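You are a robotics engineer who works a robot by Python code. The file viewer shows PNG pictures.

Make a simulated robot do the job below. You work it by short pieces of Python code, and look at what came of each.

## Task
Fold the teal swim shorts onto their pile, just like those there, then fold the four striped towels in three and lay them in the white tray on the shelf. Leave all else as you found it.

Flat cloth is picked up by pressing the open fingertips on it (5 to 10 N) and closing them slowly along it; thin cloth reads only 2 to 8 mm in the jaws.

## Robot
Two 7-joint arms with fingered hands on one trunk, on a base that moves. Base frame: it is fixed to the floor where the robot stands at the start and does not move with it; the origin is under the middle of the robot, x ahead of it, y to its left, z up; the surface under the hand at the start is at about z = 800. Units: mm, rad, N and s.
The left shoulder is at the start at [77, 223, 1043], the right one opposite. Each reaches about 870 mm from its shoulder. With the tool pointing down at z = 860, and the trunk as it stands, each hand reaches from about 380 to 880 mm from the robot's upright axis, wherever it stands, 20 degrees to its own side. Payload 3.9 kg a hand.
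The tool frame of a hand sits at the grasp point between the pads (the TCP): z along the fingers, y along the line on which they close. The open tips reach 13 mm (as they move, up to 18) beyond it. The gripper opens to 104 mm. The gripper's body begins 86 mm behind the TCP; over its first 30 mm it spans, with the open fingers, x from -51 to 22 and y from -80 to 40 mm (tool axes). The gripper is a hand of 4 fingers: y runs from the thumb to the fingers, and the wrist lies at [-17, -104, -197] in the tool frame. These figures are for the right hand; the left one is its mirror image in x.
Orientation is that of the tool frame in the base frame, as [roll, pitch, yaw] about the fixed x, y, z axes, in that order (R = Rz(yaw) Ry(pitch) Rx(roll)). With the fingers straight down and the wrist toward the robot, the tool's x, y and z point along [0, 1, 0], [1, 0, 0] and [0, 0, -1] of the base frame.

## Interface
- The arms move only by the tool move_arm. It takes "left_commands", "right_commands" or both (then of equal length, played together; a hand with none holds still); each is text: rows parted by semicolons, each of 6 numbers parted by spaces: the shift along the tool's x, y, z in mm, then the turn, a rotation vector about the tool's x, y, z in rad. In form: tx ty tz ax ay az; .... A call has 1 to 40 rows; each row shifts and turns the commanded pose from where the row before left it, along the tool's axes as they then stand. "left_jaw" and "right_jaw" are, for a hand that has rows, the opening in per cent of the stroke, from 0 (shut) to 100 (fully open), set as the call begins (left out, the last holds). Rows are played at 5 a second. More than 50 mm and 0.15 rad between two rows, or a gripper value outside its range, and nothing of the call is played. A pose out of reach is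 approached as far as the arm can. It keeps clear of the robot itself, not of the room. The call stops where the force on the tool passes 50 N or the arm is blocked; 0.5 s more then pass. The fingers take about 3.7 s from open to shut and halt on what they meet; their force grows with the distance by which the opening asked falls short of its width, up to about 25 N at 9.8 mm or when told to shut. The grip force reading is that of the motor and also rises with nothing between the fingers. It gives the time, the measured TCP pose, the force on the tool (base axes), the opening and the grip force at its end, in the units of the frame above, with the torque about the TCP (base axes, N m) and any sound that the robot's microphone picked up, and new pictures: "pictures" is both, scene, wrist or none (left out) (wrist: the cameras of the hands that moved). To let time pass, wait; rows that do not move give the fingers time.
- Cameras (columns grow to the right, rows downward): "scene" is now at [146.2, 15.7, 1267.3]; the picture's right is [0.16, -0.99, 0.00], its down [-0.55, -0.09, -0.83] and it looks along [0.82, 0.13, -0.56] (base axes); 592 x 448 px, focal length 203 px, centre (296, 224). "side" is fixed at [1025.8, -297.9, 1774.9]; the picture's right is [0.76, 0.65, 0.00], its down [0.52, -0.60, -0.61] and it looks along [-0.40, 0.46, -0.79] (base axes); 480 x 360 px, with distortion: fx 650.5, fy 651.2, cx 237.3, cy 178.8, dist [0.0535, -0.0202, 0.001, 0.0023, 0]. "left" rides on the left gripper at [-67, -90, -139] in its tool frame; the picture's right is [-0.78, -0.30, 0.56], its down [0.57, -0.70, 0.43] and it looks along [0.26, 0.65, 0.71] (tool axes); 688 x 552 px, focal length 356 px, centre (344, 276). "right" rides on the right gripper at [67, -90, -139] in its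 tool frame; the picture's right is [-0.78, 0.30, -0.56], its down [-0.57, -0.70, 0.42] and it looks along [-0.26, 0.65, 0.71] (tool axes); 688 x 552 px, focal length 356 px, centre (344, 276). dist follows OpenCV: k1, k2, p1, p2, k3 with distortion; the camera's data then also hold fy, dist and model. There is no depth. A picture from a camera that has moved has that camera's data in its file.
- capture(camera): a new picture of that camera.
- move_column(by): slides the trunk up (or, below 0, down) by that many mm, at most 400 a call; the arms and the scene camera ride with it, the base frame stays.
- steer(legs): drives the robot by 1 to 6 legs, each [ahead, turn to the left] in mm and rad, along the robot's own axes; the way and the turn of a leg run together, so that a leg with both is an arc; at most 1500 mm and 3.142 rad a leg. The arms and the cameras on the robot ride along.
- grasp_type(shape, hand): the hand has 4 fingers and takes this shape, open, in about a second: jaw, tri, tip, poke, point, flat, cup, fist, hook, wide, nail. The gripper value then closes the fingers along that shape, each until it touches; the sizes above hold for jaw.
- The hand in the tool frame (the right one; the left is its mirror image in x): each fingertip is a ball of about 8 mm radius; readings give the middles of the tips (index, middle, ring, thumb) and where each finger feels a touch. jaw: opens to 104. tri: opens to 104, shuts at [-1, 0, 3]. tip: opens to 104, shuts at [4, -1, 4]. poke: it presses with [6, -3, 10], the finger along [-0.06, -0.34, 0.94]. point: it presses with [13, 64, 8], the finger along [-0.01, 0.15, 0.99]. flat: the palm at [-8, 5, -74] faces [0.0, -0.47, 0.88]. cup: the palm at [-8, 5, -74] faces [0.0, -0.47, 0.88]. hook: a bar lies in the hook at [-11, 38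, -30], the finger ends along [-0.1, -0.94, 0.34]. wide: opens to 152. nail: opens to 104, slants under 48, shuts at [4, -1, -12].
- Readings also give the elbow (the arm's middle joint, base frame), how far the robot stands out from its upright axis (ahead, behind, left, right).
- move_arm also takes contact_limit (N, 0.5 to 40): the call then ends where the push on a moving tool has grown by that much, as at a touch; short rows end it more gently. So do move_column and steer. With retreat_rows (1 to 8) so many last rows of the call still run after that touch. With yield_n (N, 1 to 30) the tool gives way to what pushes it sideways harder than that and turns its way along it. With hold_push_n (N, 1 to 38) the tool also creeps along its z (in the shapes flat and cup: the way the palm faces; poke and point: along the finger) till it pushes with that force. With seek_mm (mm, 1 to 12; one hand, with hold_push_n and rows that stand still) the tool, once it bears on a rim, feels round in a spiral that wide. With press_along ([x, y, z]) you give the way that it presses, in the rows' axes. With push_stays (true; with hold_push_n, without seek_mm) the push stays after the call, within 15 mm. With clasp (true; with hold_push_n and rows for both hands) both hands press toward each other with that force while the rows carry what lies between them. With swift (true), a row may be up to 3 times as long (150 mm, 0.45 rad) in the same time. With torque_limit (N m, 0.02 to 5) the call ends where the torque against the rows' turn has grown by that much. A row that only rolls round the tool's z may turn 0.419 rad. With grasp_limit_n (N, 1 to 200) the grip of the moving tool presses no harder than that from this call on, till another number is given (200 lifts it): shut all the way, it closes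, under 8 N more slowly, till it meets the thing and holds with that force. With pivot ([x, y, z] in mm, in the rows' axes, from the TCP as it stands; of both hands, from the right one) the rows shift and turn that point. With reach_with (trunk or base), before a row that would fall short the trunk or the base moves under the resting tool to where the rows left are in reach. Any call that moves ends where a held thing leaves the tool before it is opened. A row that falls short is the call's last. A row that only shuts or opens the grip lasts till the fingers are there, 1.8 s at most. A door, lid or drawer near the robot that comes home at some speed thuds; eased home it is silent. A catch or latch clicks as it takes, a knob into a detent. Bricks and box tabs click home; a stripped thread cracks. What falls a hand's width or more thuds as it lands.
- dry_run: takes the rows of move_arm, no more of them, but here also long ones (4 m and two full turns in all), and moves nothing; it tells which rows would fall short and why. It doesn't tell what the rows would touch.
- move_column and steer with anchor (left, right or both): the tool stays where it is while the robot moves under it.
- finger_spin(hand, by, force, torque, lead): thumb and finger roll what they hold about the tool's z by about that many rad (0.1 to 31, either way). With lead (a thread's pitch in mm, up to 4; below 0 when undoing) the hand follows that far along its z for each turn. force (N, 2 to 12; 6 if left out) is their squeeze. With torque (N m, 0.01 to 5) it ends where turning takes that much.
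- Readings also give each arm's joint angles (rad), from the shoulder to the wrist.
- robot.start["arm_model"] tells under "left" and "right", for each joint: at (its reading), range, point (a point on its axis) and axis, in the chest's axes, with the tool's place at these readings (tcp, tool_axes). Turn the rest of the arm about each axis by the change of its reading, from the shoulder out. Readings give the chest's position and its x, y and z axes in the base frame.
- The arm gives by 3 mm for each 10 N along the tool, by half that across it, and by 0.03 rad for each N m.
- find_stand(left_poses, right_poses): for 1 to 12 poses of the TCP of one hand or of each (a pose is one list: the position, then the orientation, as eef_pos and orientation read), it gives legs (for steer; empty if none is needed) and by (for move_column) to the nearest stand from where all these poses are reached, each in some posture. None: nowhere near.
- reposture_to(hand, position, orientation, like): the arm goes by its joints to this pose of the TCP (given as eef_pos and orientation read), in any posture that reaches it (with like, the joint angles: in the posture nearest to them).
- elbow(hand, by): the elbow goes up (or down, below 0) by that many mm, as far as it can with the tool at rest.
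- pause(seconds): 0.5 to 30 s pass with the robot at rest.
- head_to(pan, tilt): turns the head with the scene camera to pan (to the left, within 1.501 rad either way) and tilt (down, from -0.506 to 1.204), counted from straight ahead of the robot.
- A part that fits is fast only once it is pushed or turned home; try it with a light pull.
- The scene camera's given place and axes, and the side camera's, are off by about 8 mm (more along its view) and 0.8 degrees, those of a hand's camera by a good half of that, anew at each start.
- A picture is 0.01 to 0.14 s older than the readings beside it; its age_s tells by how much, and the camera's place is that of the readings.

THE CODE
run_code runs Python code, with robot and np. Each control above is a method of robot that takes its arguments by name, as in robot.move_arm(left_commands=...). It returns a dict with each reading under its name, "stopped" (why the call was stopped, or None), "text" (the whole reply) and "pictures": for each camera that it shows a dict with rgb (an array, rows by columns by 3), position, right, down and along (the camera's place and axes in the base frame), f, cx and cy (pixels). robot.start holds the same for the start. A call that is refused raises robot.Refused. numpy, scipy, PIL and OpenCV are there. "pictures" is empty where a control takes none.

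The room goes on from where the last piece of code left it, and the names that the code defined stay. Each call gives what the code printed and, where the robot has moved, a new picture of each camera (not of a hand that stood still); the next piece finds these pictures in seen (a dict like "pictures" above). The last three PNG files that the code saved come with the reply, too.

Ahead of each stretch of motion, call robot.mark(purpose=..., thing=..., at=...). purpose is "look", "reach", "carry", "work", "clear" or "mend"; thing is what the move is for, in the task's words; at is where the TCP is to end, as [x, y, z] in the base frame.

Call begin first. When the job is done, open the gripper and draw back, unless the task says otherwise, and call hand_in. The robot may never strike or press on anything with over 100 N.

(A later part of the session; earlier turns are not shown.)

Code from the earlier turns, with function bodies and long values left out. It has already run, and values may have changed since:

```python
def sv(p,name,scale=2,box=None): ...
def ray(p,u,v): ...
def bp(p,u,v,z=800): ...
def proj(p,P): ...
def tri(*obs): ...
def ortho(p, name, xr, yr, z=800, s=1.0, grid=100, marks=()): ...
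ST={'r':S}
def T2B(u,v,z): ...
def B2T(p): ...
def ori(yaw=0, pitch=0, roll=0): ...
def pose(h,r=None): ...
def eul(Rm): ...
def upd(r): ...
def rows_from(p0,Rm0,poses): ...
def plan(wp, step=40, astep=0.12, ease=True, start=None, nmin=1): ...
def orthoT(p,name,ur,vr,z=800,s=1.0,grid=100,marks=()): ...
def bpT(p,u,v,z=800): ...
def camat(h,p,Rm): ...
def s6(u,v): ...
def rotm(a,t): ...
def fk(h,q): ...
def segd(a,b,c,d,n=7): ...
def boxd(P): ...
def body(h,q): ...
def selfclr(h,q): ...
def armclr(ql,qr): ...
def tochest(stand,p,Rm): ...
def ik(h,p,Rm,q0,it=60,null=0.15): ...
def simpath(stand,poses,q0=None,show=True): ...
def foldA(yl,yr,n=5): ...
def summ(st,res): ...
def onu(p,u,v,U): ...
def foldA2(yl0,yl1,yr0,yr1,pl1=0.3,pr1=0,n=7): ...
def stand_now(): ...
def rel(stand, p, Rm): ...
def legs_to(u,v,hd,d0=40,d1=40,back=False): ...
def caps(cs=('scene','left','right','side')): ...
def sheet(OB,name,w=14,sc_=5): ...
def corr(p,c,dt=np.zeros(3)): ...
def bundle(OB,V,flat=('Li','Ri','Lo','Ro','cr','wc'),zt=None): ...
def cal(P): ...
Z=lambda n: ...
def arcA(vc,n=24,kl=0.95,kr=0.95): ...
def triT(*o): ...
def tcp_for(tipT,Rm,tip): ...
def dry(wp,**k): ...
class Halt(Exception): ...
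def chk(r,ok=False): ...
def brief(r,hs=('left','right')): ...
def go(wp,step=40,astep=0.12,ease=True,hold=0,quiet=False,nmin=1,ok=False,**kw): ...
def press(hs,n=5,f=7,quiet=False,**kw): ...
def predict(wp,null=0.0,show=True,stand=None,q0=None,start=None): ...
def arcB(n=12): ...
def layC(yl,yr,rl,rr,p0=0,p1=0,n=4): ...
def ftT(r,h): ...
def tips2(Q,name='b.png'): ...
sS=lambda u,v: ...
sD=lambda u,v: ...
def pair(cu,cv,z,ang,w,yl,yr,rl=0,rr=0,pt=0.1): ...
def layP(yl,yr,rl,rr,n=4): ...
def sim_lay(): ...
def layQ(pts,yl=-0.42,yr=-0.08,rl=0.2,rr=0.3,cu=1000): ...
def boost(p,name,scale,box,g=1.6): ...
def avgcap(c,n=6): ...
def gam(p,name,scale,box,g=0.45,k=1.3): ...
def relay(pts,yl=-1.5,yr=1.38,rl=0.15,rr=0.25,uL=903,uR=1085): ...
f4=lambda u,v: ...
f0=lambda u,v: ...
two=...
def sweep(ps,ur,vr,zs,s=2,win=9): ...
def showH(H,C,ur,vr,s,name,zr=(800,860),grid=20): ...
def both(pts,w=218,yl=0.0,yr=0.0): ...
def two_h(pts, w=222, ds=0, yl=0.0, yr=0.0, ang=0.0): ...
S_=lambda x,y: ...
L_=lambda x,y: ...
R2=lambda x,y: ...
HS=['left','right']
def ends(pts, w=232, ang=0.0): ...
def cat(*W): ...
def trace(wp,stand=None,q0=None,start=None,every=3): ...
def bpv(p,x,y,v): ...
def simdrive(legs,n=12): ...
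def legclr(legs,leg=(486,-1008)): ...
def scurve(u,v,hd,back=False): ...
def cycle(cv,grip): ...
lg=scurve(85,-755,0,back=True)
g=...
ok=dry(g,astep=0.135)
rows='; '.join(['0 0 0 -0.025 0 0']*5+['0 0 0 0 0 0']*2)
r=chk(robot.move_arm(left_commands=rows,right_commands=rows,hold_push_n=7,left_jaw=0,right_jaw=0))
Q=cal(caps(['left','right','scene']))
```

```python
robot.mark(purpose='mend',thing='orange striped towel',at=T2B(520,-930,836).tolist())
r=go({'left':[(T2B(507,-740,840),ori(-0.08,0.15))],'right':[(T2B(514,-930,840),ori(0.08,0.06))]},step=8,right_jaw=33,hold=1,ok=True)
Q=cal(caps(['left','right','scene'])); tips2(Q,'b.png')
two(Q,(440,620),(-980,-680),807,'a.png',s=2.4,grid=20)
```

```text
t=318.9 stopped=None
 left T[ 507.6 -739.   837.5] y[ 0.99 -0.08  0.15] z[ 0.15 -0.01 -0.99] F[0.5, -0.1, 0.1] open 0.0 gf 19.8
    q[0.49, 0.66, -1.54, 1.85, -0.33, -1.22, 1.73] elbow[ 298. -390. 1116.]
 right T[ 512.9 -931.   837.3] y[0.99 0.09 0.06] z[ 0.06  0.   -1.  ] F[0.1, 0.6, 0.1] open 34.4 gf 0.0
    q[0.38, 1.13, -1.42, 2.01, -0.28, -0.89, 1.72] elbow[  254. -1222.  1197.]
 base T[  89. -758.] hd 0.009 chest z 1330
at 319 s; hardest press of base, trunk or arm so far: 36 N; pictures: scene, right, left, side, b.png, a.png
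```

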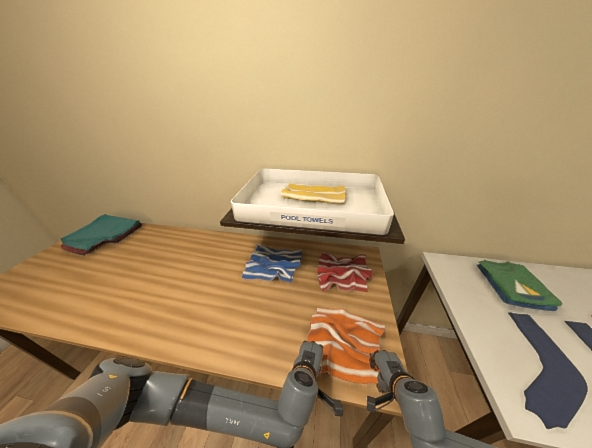

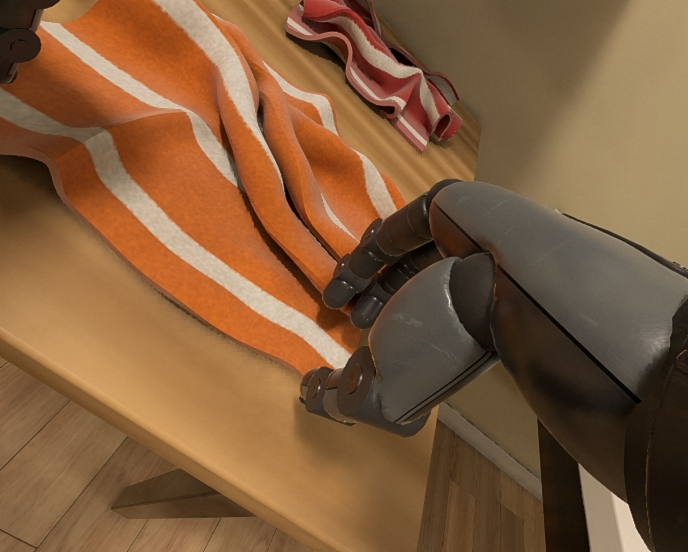

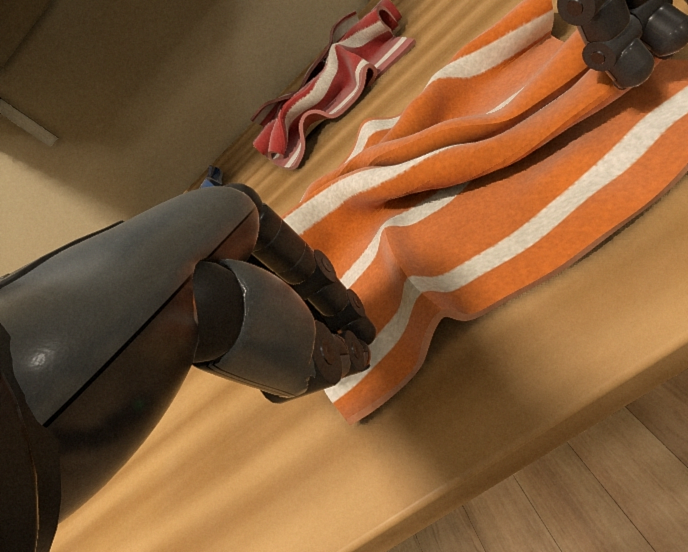

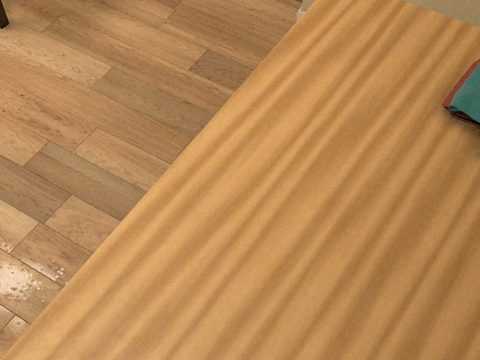

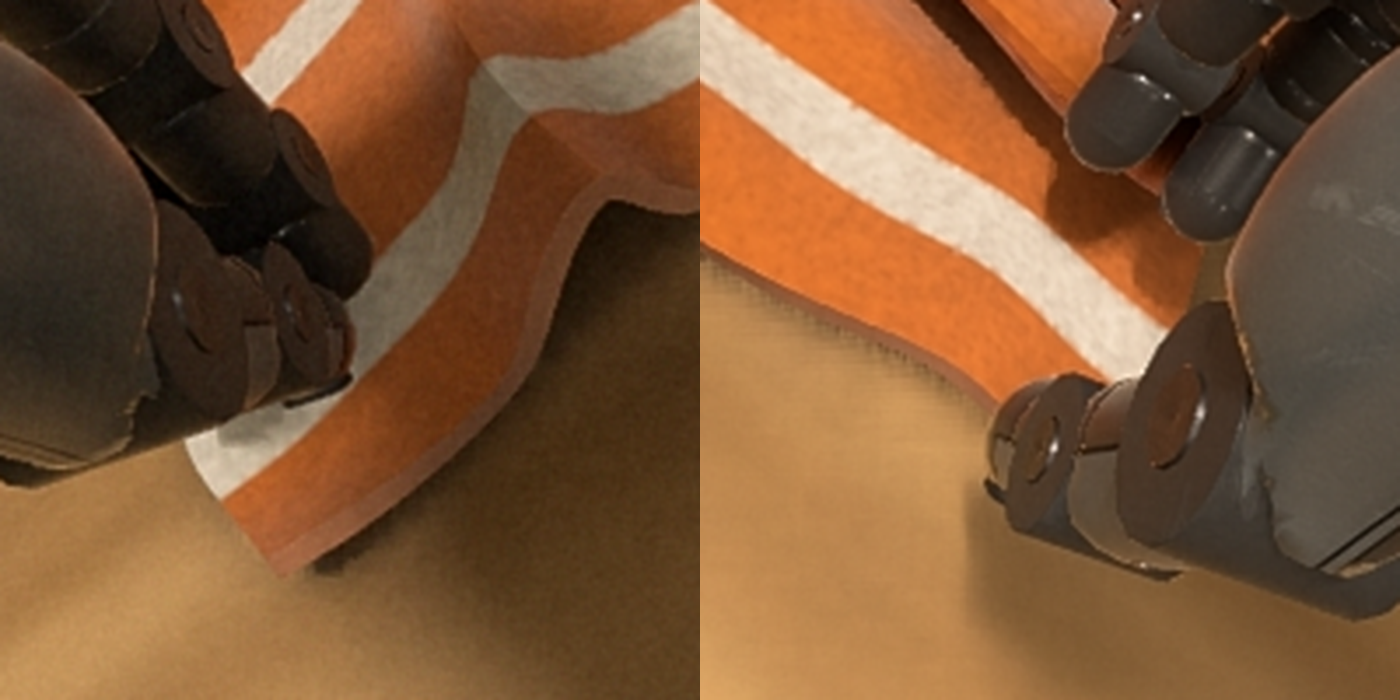

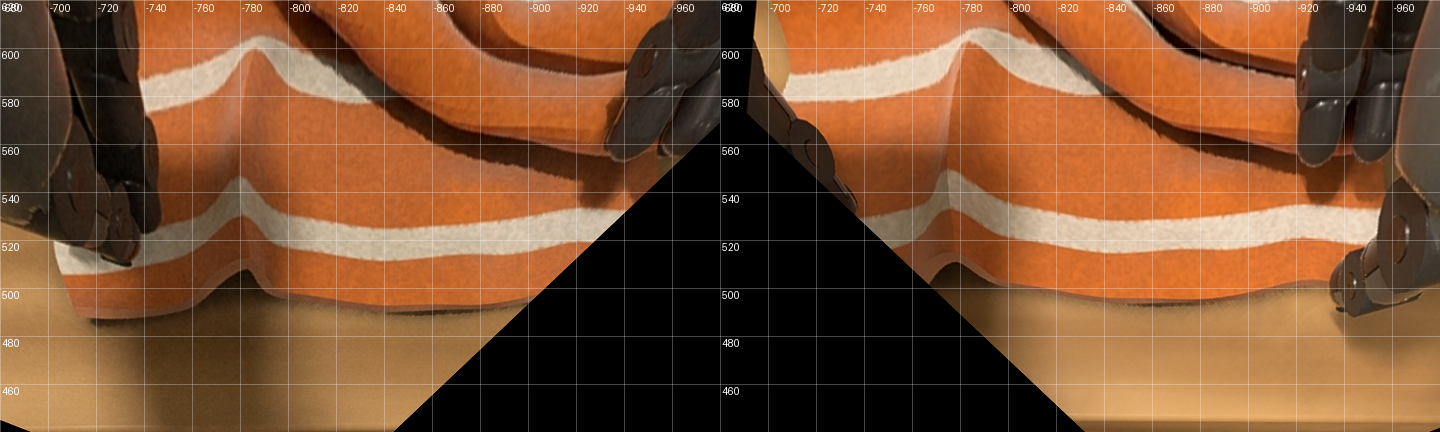

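```python
r=go({'left':[(T2B(505,-736,836),ori(-0.08,0.08)),(T2B(505,-734,824),ori(-0.08,0.05))],'right':[(T2B(514,-930,835),ori(0.08,0.05)),(T2B(515,-930,824),ori(0.08,0.05))]},nmin=6,left_jaw=36,right_jaw=34,quiet=True)
r=press(HS,5,7)
robot.mark(purpose='work',thing='orange striped towel',at=T2B(778,-745,1256).tolist())
r=press(HS,8,7,left_jaw=0,right_jaw=0)
Q=cal(caps(['left','right','scene'])); tips2(Q,'b.png')
```

```text
t=322.7 stopped=None
 left T[ 504.8 -734.8  815.4] y[ 1.   -0.08  0.05] z[ 0.05  0.   -1.  ] F[-0.1, 1.7, 8.7] open 37.2 gf 0.0
    q[0.5, 0.64, -1.53, 1.81, -0.21, -1.18, 1.69] elbow[ 303. -394. 1116.]
 right T[ 515.8 -929.8  815.7] y[1.   0.08 0.05] z[ 0.05 -0.   -1.  ] F[0.3, -0.6, 7.4] open 36.1 gf 0.1
    q[0.37, 1.07, -1.42, 1.93, -0.28, -0.87, 1.72] elbow[  255. -1213.  1182.]
 base T[  89. -758.] hd 0.009 chest z 1329
   left_mean force : [0.35, 0.77, 4.07]
   left_touch : [None, None, None, [-3.6, -32.6, 12.7]]
   right_mean force : [0.05, 0.16, 2.56]
   right_touch : [None, None, None, [4.4, -30.4, 13.3]]
t=326.3 stopped=None
 left T[ 505.6 -734.4  816. ] y[ 1.   -0.08  0.06] z[ 0.06 -0.   -1.  ] F[1.2, -0.1, 7.7] open 0.0 gf 25.5
    q[0.5, 0.65, -1.53, 1.81, -0.22, -1.17, 1.69] elbow[ 301. -394. 1116.]
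 right T[ 517.2 -929.1  816.5] y[1.   0.08 0.05] z[ 0.05  0.   -1.  ] F[0.7, 1.7, 7.1] open 0.0 gf 25.2
    q[0.37, 1.07, -1.42, 1.93, -0.28, -0.87, 1.72] elbow[  255. -1213.  1182.]
 base T[  89. -758.] hd 0.009 chest z 1329
   left_mean force : [1.41, 0.02, 7.17]
   right_mean force : [0.69, 1.15, 7.0]
at 326 s; hardest press of base, trunk or arm so far: 36 N; pictures: scene, right, left, side, b.png
```

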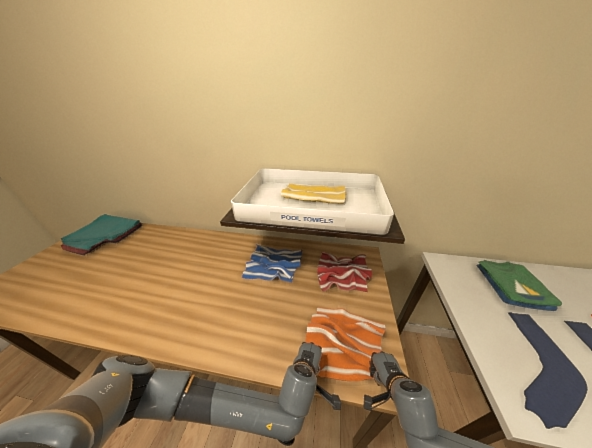

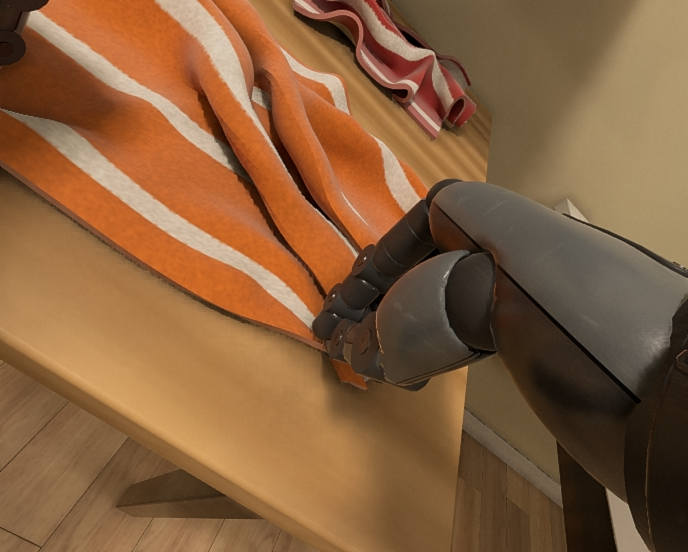

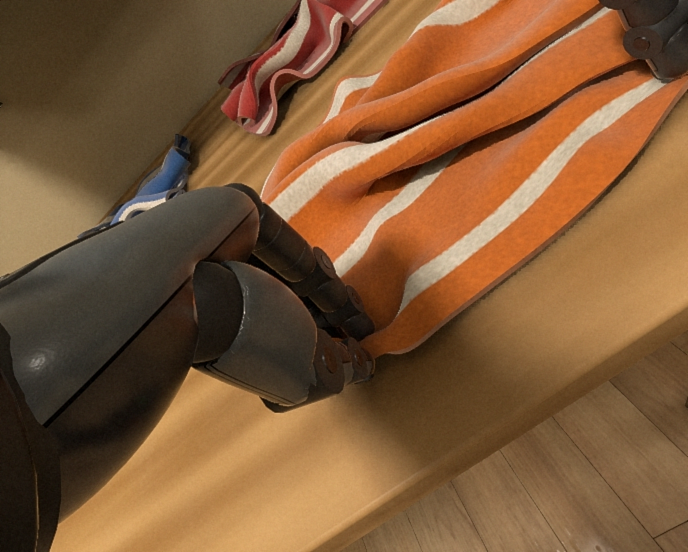

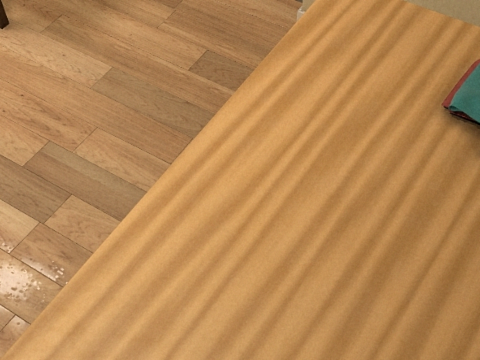

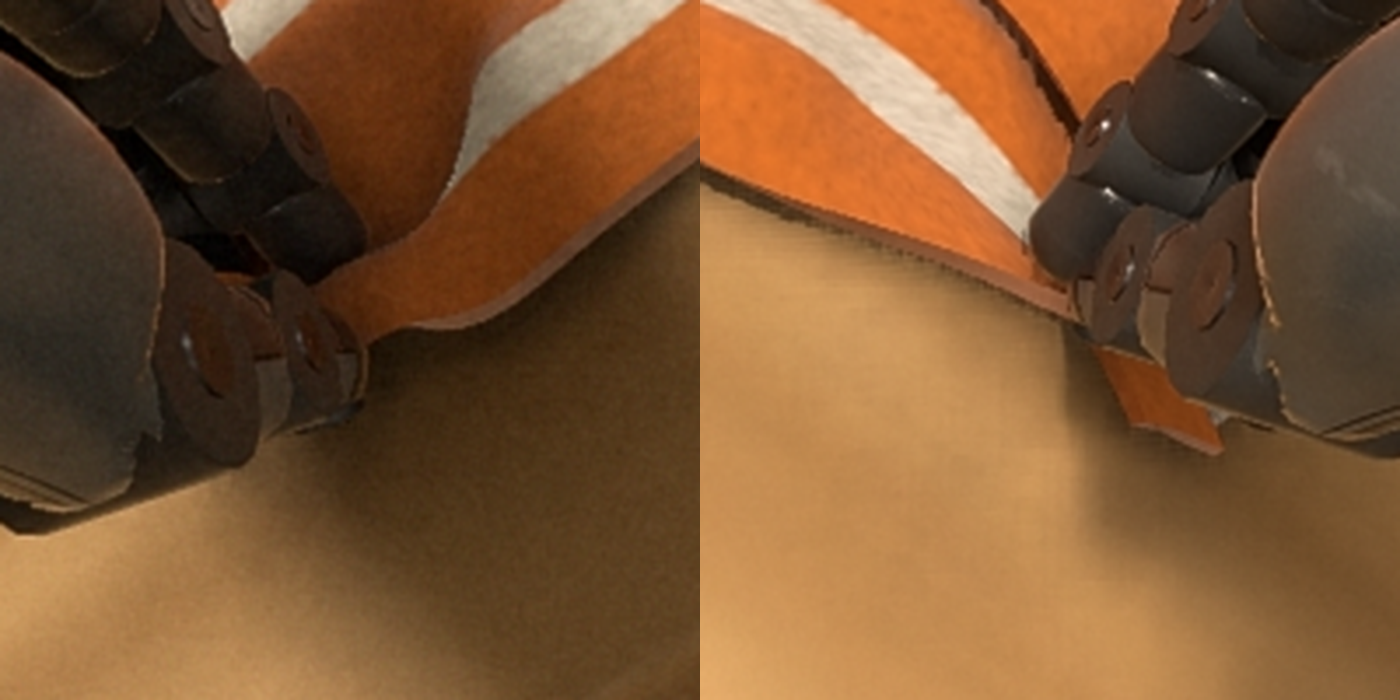

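```python
print(ST['r']['left_fingertips'],ST['r']['right_fingertips'])
r=go({'left':[(T2B(505,-733,843),ori(-0.08,0.05))],'right':[(T2B(513,-930,843),ori(0.08,0.05))]},step=10,ok=True)
print(ST['r']['left_fingertips'],ST['r']['right_fingertips'])
Q=cal(caps(['left','right','scene'])); tips2(Q,'b.png')
two(Q,(440,620),(-980,-680),807,'a.png',s=2.4,grid=20)
```

```text
[[-7.1, 7.4, 5.0], [10.9, 7.1, 4.1], [29.4, 1.3, 1.4], [1.1, -8.0, 3.3]] [[6.8, 5.6, 3.2], [-11.2, 4.3, 4.0], [-29.4, 0.3, 1.2], [-2.4, 0.2, 1.1]]
t=327.6 stopped=None
 left T[ 504.5 -732.7  839.6] y[ 1.   -0.08  0.04] z[ 0.04 -0.   -1.  ] F[0.9, 0.5, -0.2] open 0.0 gf 24.6
    q[0.51, 0.68, -1.51, 1.9, -0.18, -1.23, 1.65] elbow[ 303. -385. 1122.]
 right T[ 512.1 -930.7  839.8] y[1.   0.08 0.05] z[ 0.05  0.   -1.  ] F[0.2, 0.6, 0.0] open 0.0 gf 13.9
    q[0.37, 1.13, -1.4, 2.03, -0.24, -0.91, 1.69] elbow[  253. -1223.  1196.]
 base T[  89. -758.] hd 0.009 chest z 1329
[[-7.1, 7.4, 5.0], [11.0, 7.2, 5.7], [29.4, 1.3, 1.4], [1.1, -8.0, 3.3]] [[6.8, 5.6, 3.2], [-11.2, 4.3, 4.0], [-30.6, 2.0, 0.4], [-2.4, 0.2, 1.1]]
at 328 s; hardest press of base, trunk or arm so far: 36 N; pictures: scene, right, left, side, b.png, a.png
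```

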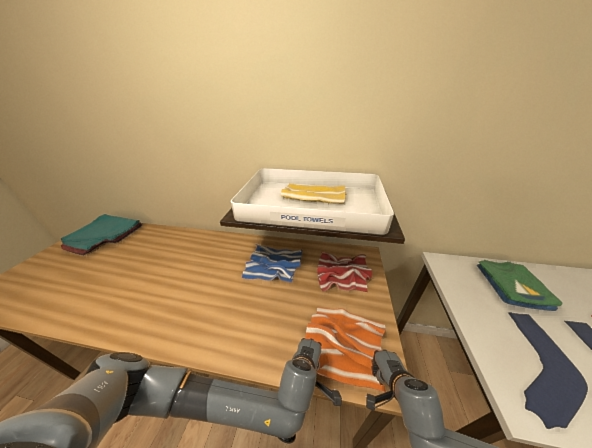

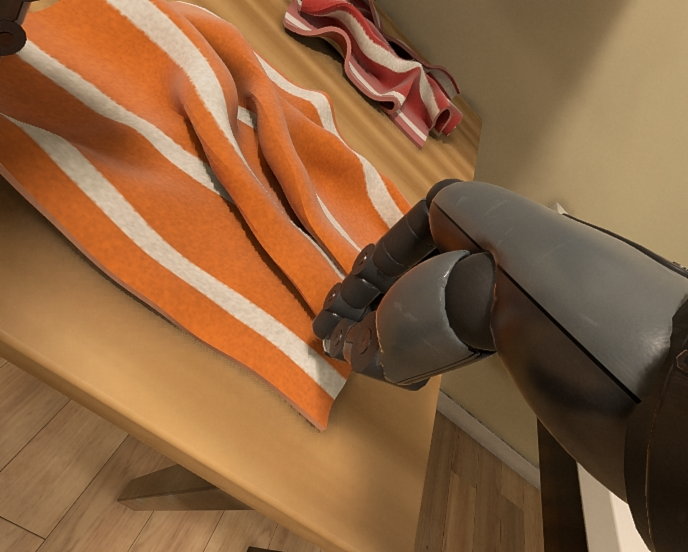

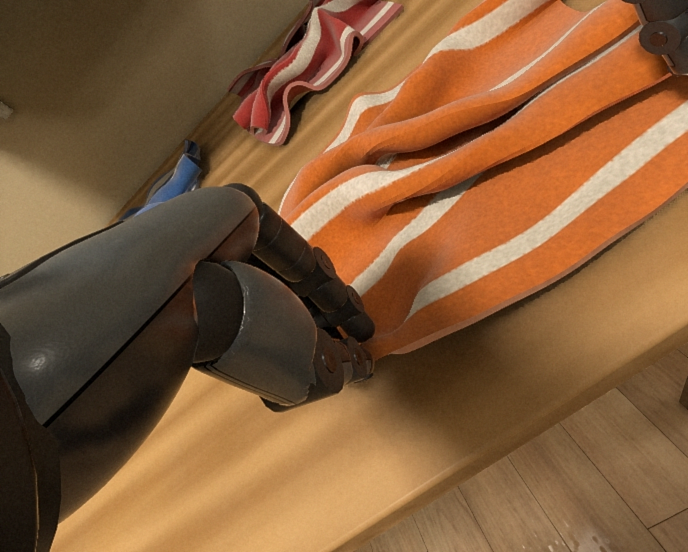

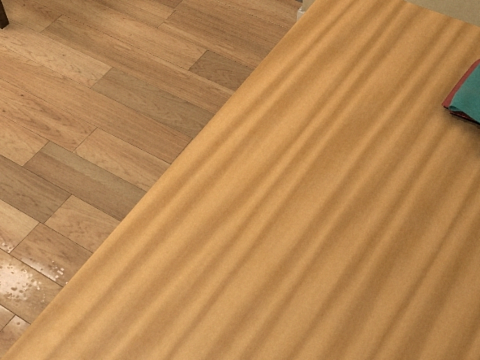

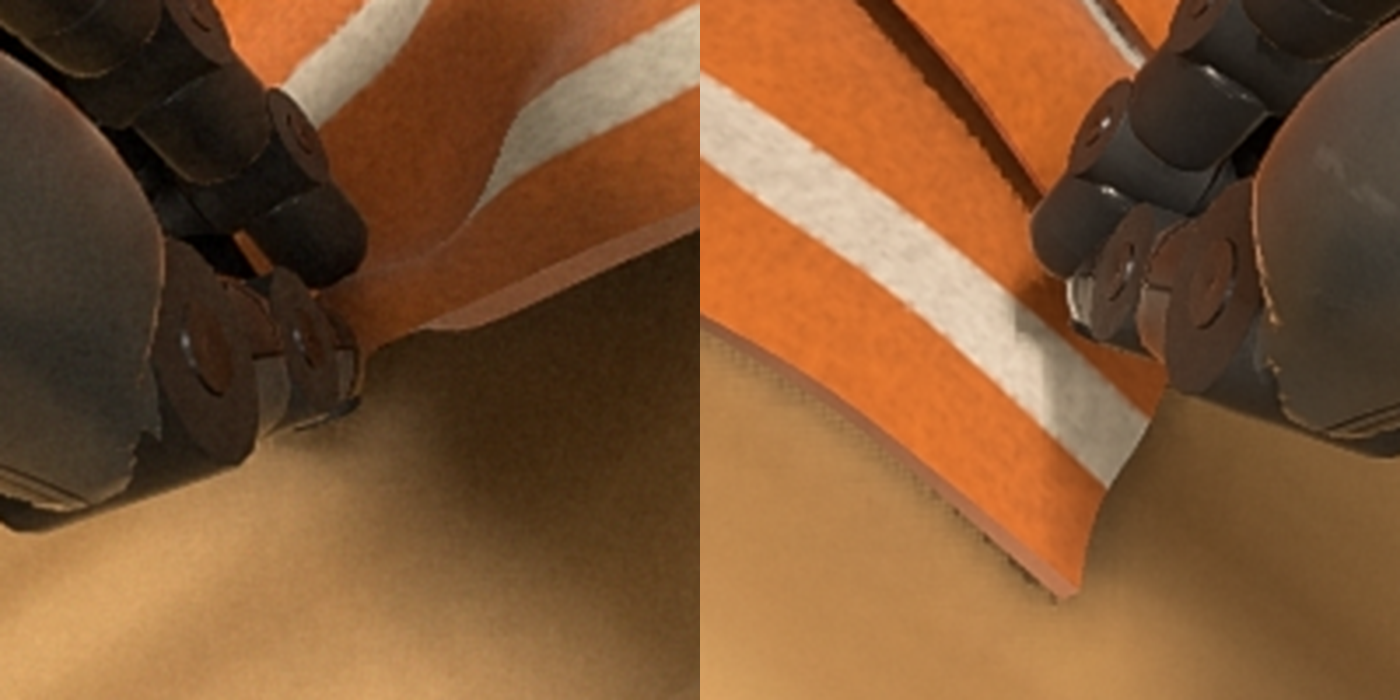

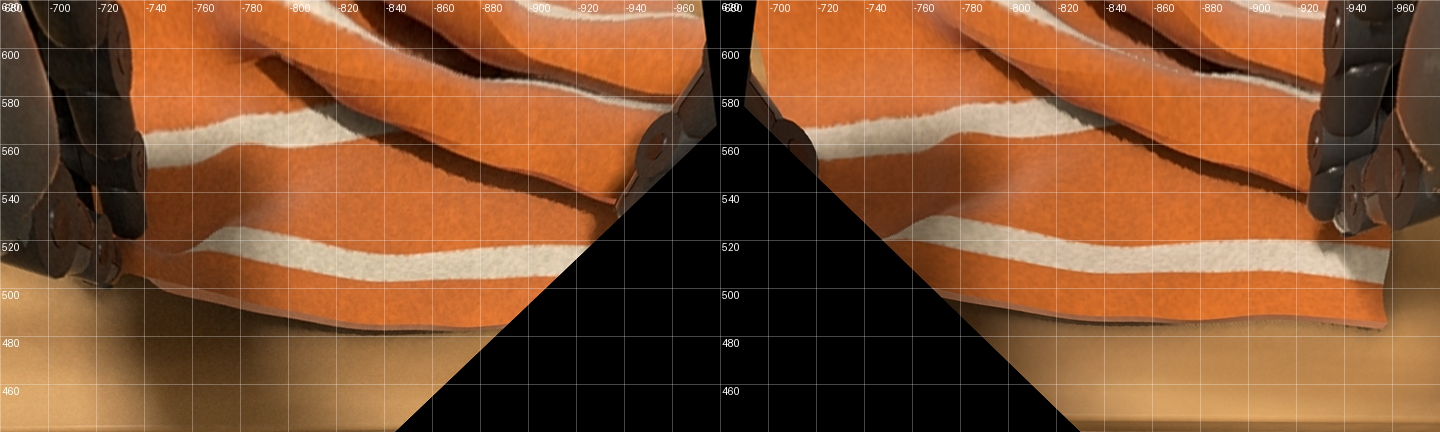

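```python
def atF(u,v,z,yaw,pt,half):
    R=ori(yaw,pt); return (T2B(u,v,z)-R@np.array([0,half,4.0]),R)
RL=ori(-0.08,0.05)
wpR=[atF(518,-933,832,0.08,-0.05,28.8),atF(518,-933,813,0.08,-0.05,28.8),atF(480,-933,813,0.08,0.0,28.8),atF(449,-933,813,0.08,0.45,28.8),atF(444,-933,813,0.08,0.45,8),atF(444,-933,850,0.08,0.2,8)]
wpL=[pose('left'),pose('left'),(T2B(475,-730,838),RL),(T2B(450,-728,838),RL),(T2B(450,-728,838),RL),(T2B(450,-728,850),RL)]
wp={'left':wpL,'right':wpR}; predict(wp); dry(wp)
```

```text
{'err': 0.0, 'elbz': 1117.04, 'self': 112.12, 'arms': 46.74, 'lim': 0.7, 'q4': 2.12, 'shelf': 324.53, 'wall': 635.47} {'left': ([0.43, 0.73, -1.56, 2.03, -0.29, -1.31, 1.69], [278.0, -370.0, 1120.0]), 'right': ([0.11, 1.2, -1.39, 2.12, -0.71, -0.97, 1.9], [192.0, -1239.0, 1199.0])}
10 rows: every row is in reach
at 328 s; hardest press of base, trunk or arm so far: 36 N; pictures: scene, side
```

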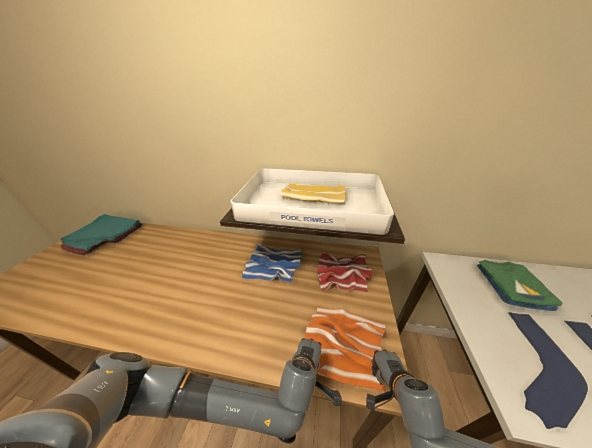

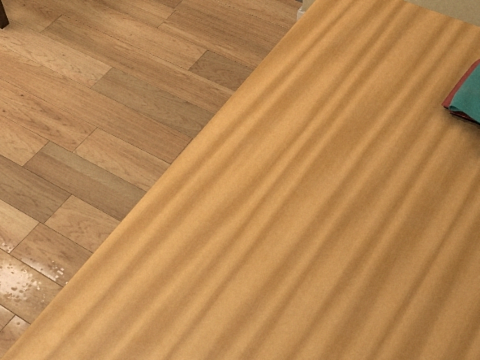

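```python
robot.mark(purpose='mend',thing='orange striped towel',at=wpR[3][0].tolist())
r=go({'right':[atF(519,-933,833,0.08,-0.05,28.8),atF(518,-933,821,0.08,-0.05,28.8)]},nmin=7,right_jaw=40,quiet=True)
r=press(['right'],4,4)
p,Rm=pose('right'); F=B2T(p+Rm@np.array([0,28.8,4])); print(F)
wp={'left':wpL[2:4],'right':[atF(480,-933,F[2],0.08,0.0,28.8),atF(451,-933,F[2]-1,0.08,0.45,28.8)]}
r=go(wp,step=12,astep=0.08)
Q=cal(caps(['left','right','scene']))
gam(Q['right'],'r.png',4,(170,220,480,500),g=0.6,k=1.1)
```

```text
t=330.7 stopped=None
 right T[ 489.9 -935.7  820. ] y[ 1.    0.08 -0.05] z[-0.05 -0.   -1.  ] F[0.0, 0.6, 0.8] open 42.7 gf 0.1
    q[0.37, 1.13, -1.42, 2.02, -0.14, -0.88, 1.64] elbow[  250. -1223.  1196.]
 base T[  89. -758.] hd 0.009 chest z 1329
   left_mean force : [0.77, 0.31, -0.16]
   right_mean force : [0.06, 0.59, 0.21]
[ 518.3692414  -933.3068964   814.49158523]
t=333.1 stopped=None
 left T[ 450.4 -727.4  838.3] y[ 1.   -0.08  0.05] z[ 0.05 -0.01 -1.  ] F[0.7, 0.2, 0.0] open 0.0 gf 24.9
    q[0.42, 0.72, -1.57, 1.99, -0.31, -1.28, 1.7] elbow[ 276. -372. 1117.]
 right T[ 422.1 -934.3  804.3] y[0.9  0.07 0.44] z[ 0.44  0.04 -0.9 ] F[0.2, 0.5, 0.7] open 44.0 gf 0.0
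    q[0.02, 1.05, -1.42, 1.79, -1.21, -1.03, 2.27] elbow[  172. -1215.  1159.]
 base T[  89. -758.] hd 0.009 chest z 1329
at 333 s; hardest press of base, trunk or arm so far: 36 N; pictures: scene, right, left, side, r.png
```

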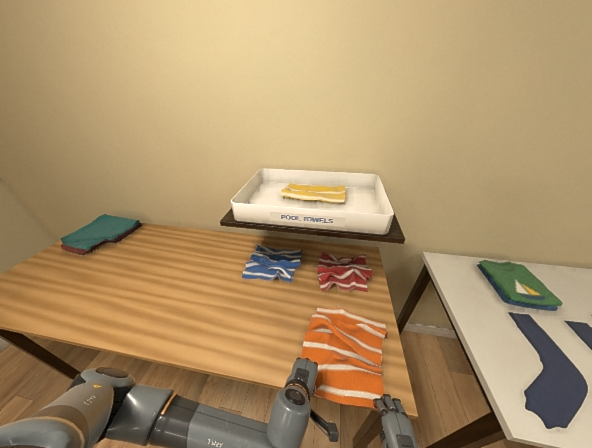

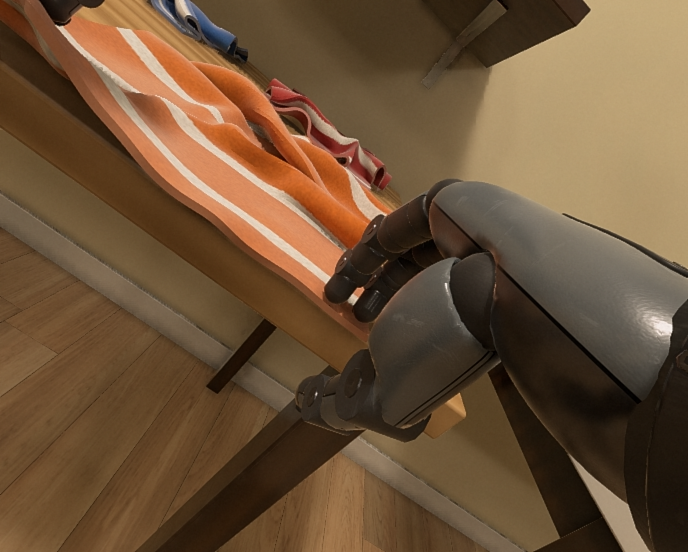

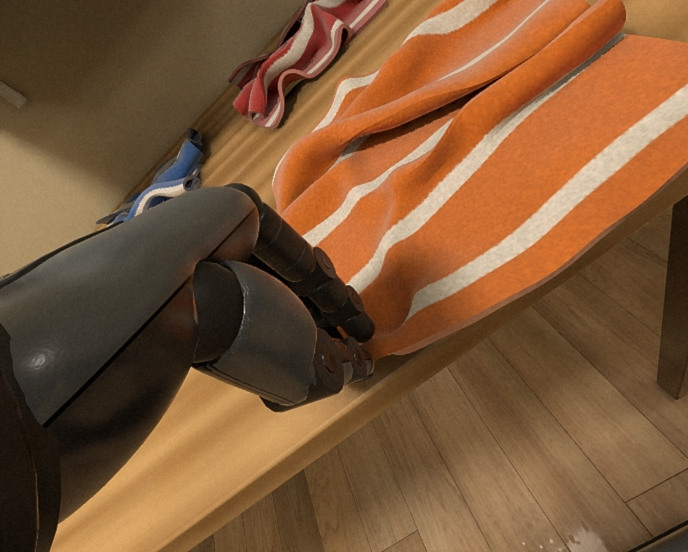

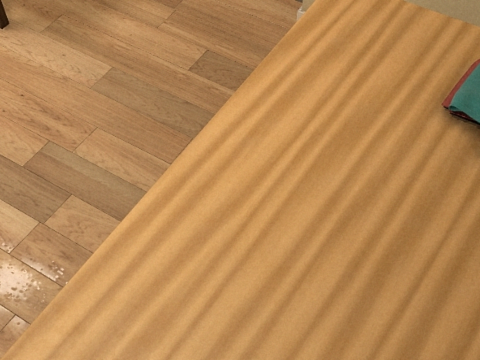

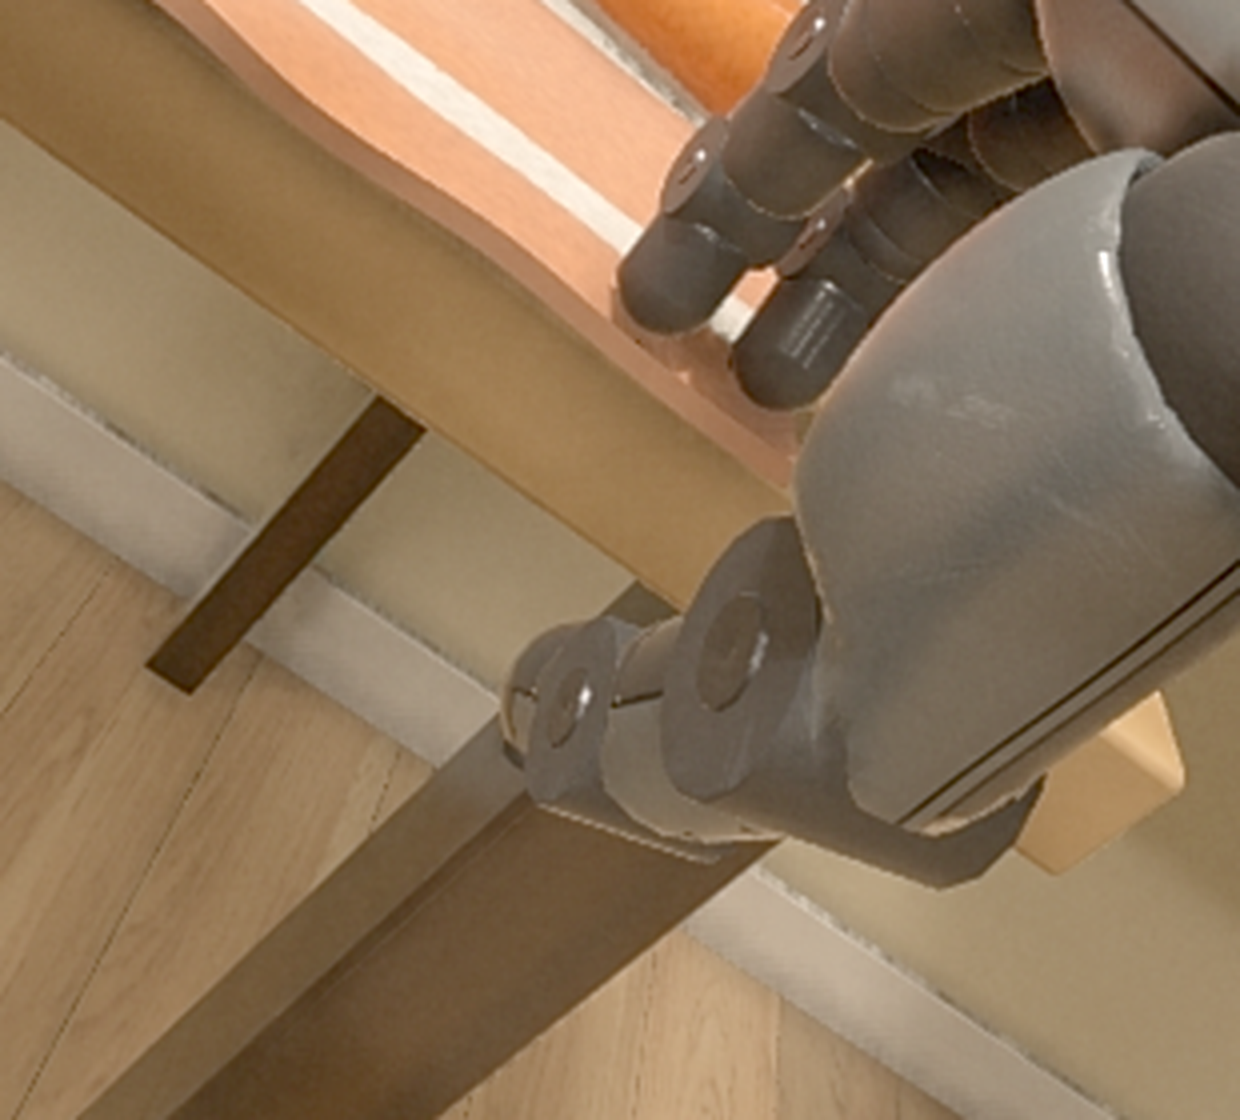

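```python
print(bpT(Q['right'],330,308,803).round(),bpT(Q['right'],366,338,803).round())
r=go({'right':[atF(456,-933,820,0.08,0.45,29.5),atF(472,-933,819,0.08,0.45,29.5),atF(473,-933,813,0.08,0.45,29.5)]},nmin=5,quiet=True)
r=press(['right'],4,5)
p,Rm=pose('right'); F=B2T(p+Rm@np.array([0,29.5,4])); print(F)
r=go({'right':[atF(449,-933,F[2]-0.5,0.08,0.5,29.5)]},step=8)
Q=cal(caps(['left','right','scene']))
gam(Q['right'],'r.png',4,(170,220,480,500),g=0.6,k=1.1)
```

```text
[ 444. -926.  803.] [ 442. -952.  803.]
t=336.4 stopped=None
 right T[ 445.2 -936.   802.9] y[0.9  0.07 0.43] z[ 0.43  0.03 -0.9 ] F[0.4, 0.0, 3.4] open 44.2 gf 0.0
    q[0.05, 1.03, -1.39, 1.78, -1.16, -1.0, 2.24] elbow[  179. -1213.  1156.]
 base T[  89. -758.] hd 0.009 chest z 1329
   left_mean force : [0.77, 0.25, -0.04]
   right_mean force : [-0.37, -0.1, 3.93]
[ 473.3862661  -933.80361437  812.08973865]
t=337.7 stopped=None
 right T[ 422.9 -934.5  802.2] y[0.87 0.07 0.48] z[ 0.48  0.04 -0.88] F[1.5, 0.7, 4.2] open 42.0 gf 0.0
    q[0.01, 1.02, -1.41, 1.75, -1.28, -1.06, 2.31] elbow[  168. -1211.  1153.]
 base T[  89. -758.] hd 0.009 chest z 1329
at 338 s; hardest press of base, trunk or arm so far: 36 N; pictures: scene, side, r.png
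```

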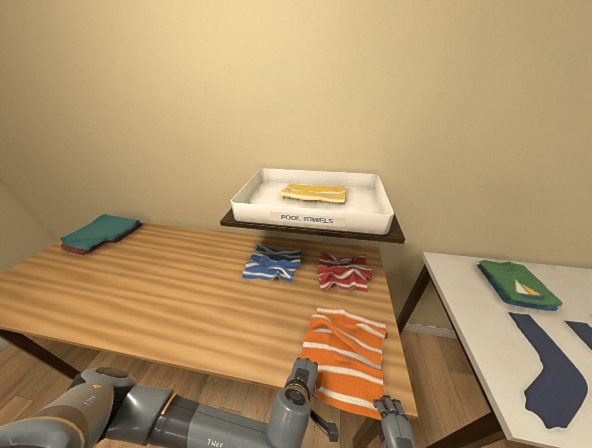

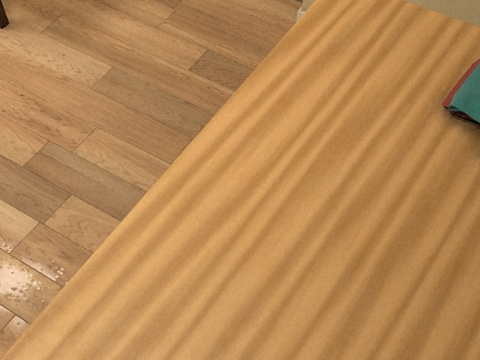

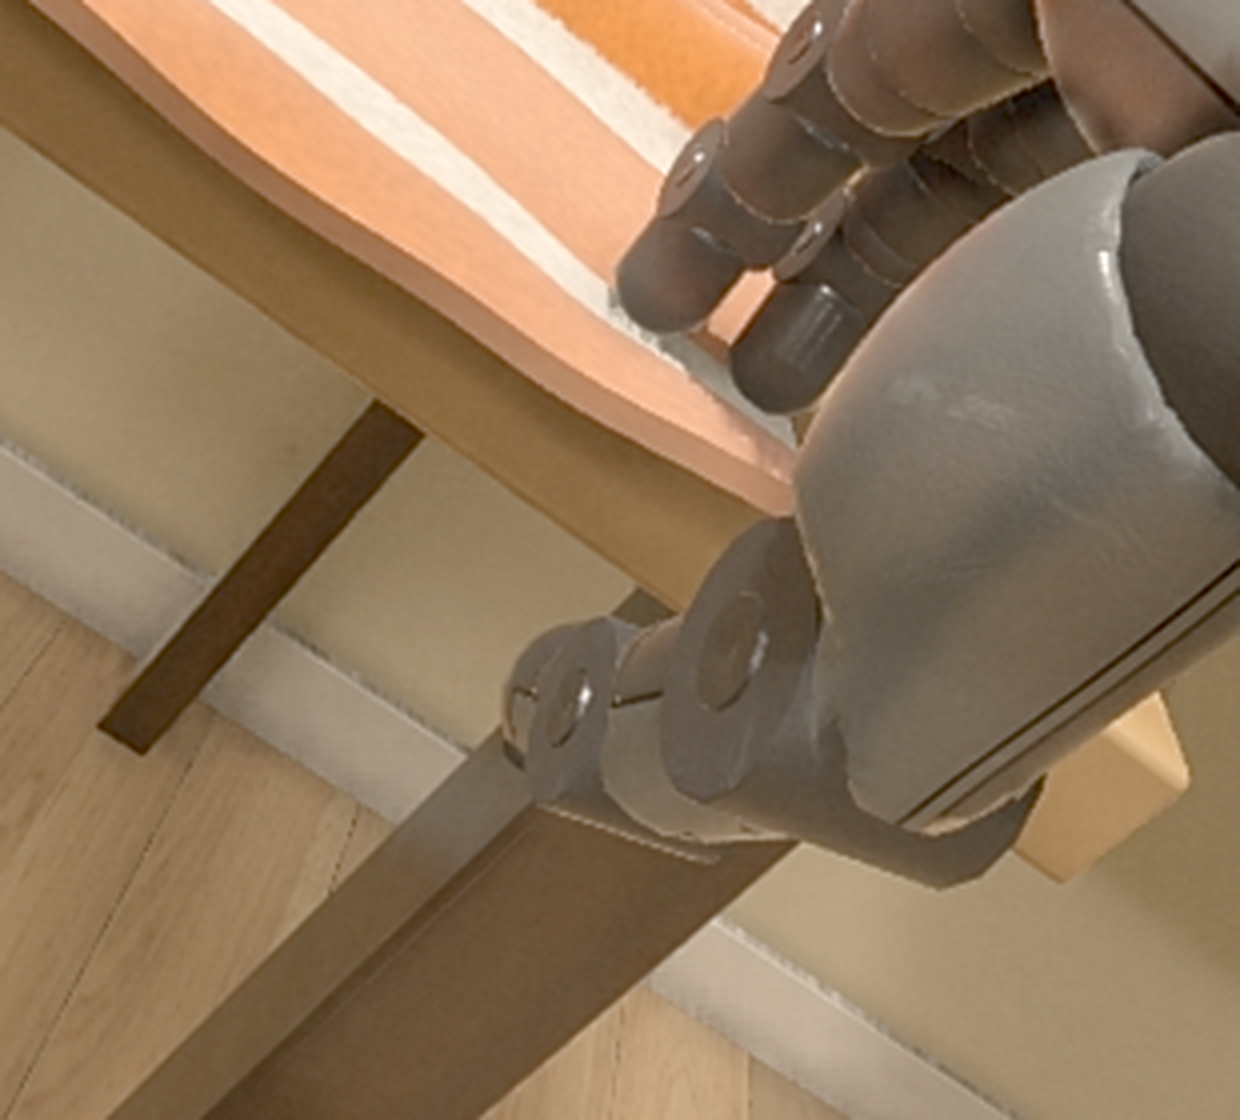

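```python
robot.mark(purpose='work',thing='orange striped towel',at=T2B(778,-745,1256).tolist())
rows='; '.join(['0 2.2 0 0 0 0']*8+['0 0 0 0 0 0']*2)
r=chk(robot.move_arm(right_commands=rows,right_jaw=0)); brief(r,['right']); print(r['right_fingertips'])
wp={'left':[(T2B(452,-724,850),RL),(T2B(470,-712,900),ori(-0.04,0.05))],'right':[(T2B(440,-934,830),ori(0.08,0.35)),(T2B(470,-926,885),ori(0.04,0.1))]}
r=go(wp,step=20)
print(r['left_fingertips'],r['right_fingertips'])
Q=cal(caps(['left','right','scene'])); tips2(Q,'b.png')
gam(Q['scene'],'s.png',7,(270,280,420,420),g=0.8,k=1.0)
```

```text
t=340.7 stopped=None
 right T[ 437.4 -933.3  811.4] y[0.87 0.07 0.48] z[ 0.48  0.04 -0.88] F[1.5, 1.1, 6.4] open 0.0 gf 25.1
    q[0.02, 1.03, -1.39, 1.78, -1.24, -1.03, 2.28] elbow[  172. -1212.  1155.]
 base T[  89. -758.] hd 0.009 chest z 1328
   left_mean force : [0.68, 0.36, -0.02]
   right_mean force : [-0.23, 0.45, 7.01]
[[8.3, 11.3, 5.1], [-10.7, 13.0, 5.2], [-29.6, 1.2, 0.7], [-1.1, -6.0, 3.6]]
t=342.5 stopped=None
 left T[ 469.8 -712.9  899.9] y[ 1.   -0.04  0.05] z[ 0.05  0.   -1.  ] F[1.0, -2.3, -0.2] open 0.0 gf 25.0
    q[0.46, 0.8, -1.48, 2.18, -0.19, -1.41, 1.63] elbow[ 287. -356. 1135.]
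 right T[ 469.8 -926.6  882.5] y[0.99 0.04 0.09] z[ 0.09  0.   -1.  ] F[-0.4, 2.7, 0.5] open 0.0 gf 24.3
    q[0.21, 1.21, -1.32, 2.24, -0.36, -1.03, 1.7] elbow[  215. -1237.  1205.]
 base T[  89. -758.] hd 0.009 chest z 1328
[[-7.1, 7.4, 5.0], [11.0, 7.2, 5.7], [29.4, 1.3, 1.4], [1.1, -8.0, 3.3]] [[8.1, 9.1, 3.4], [-11.1, 9.4, 3.7], [-30.5, 2.3, 0.8], [-1.9, -4.2, 2.7]]
at 343 s; hardest press of base, trunk or arm so far: 36 N; pictures: scene, right, left, side, b.png, s.png
```

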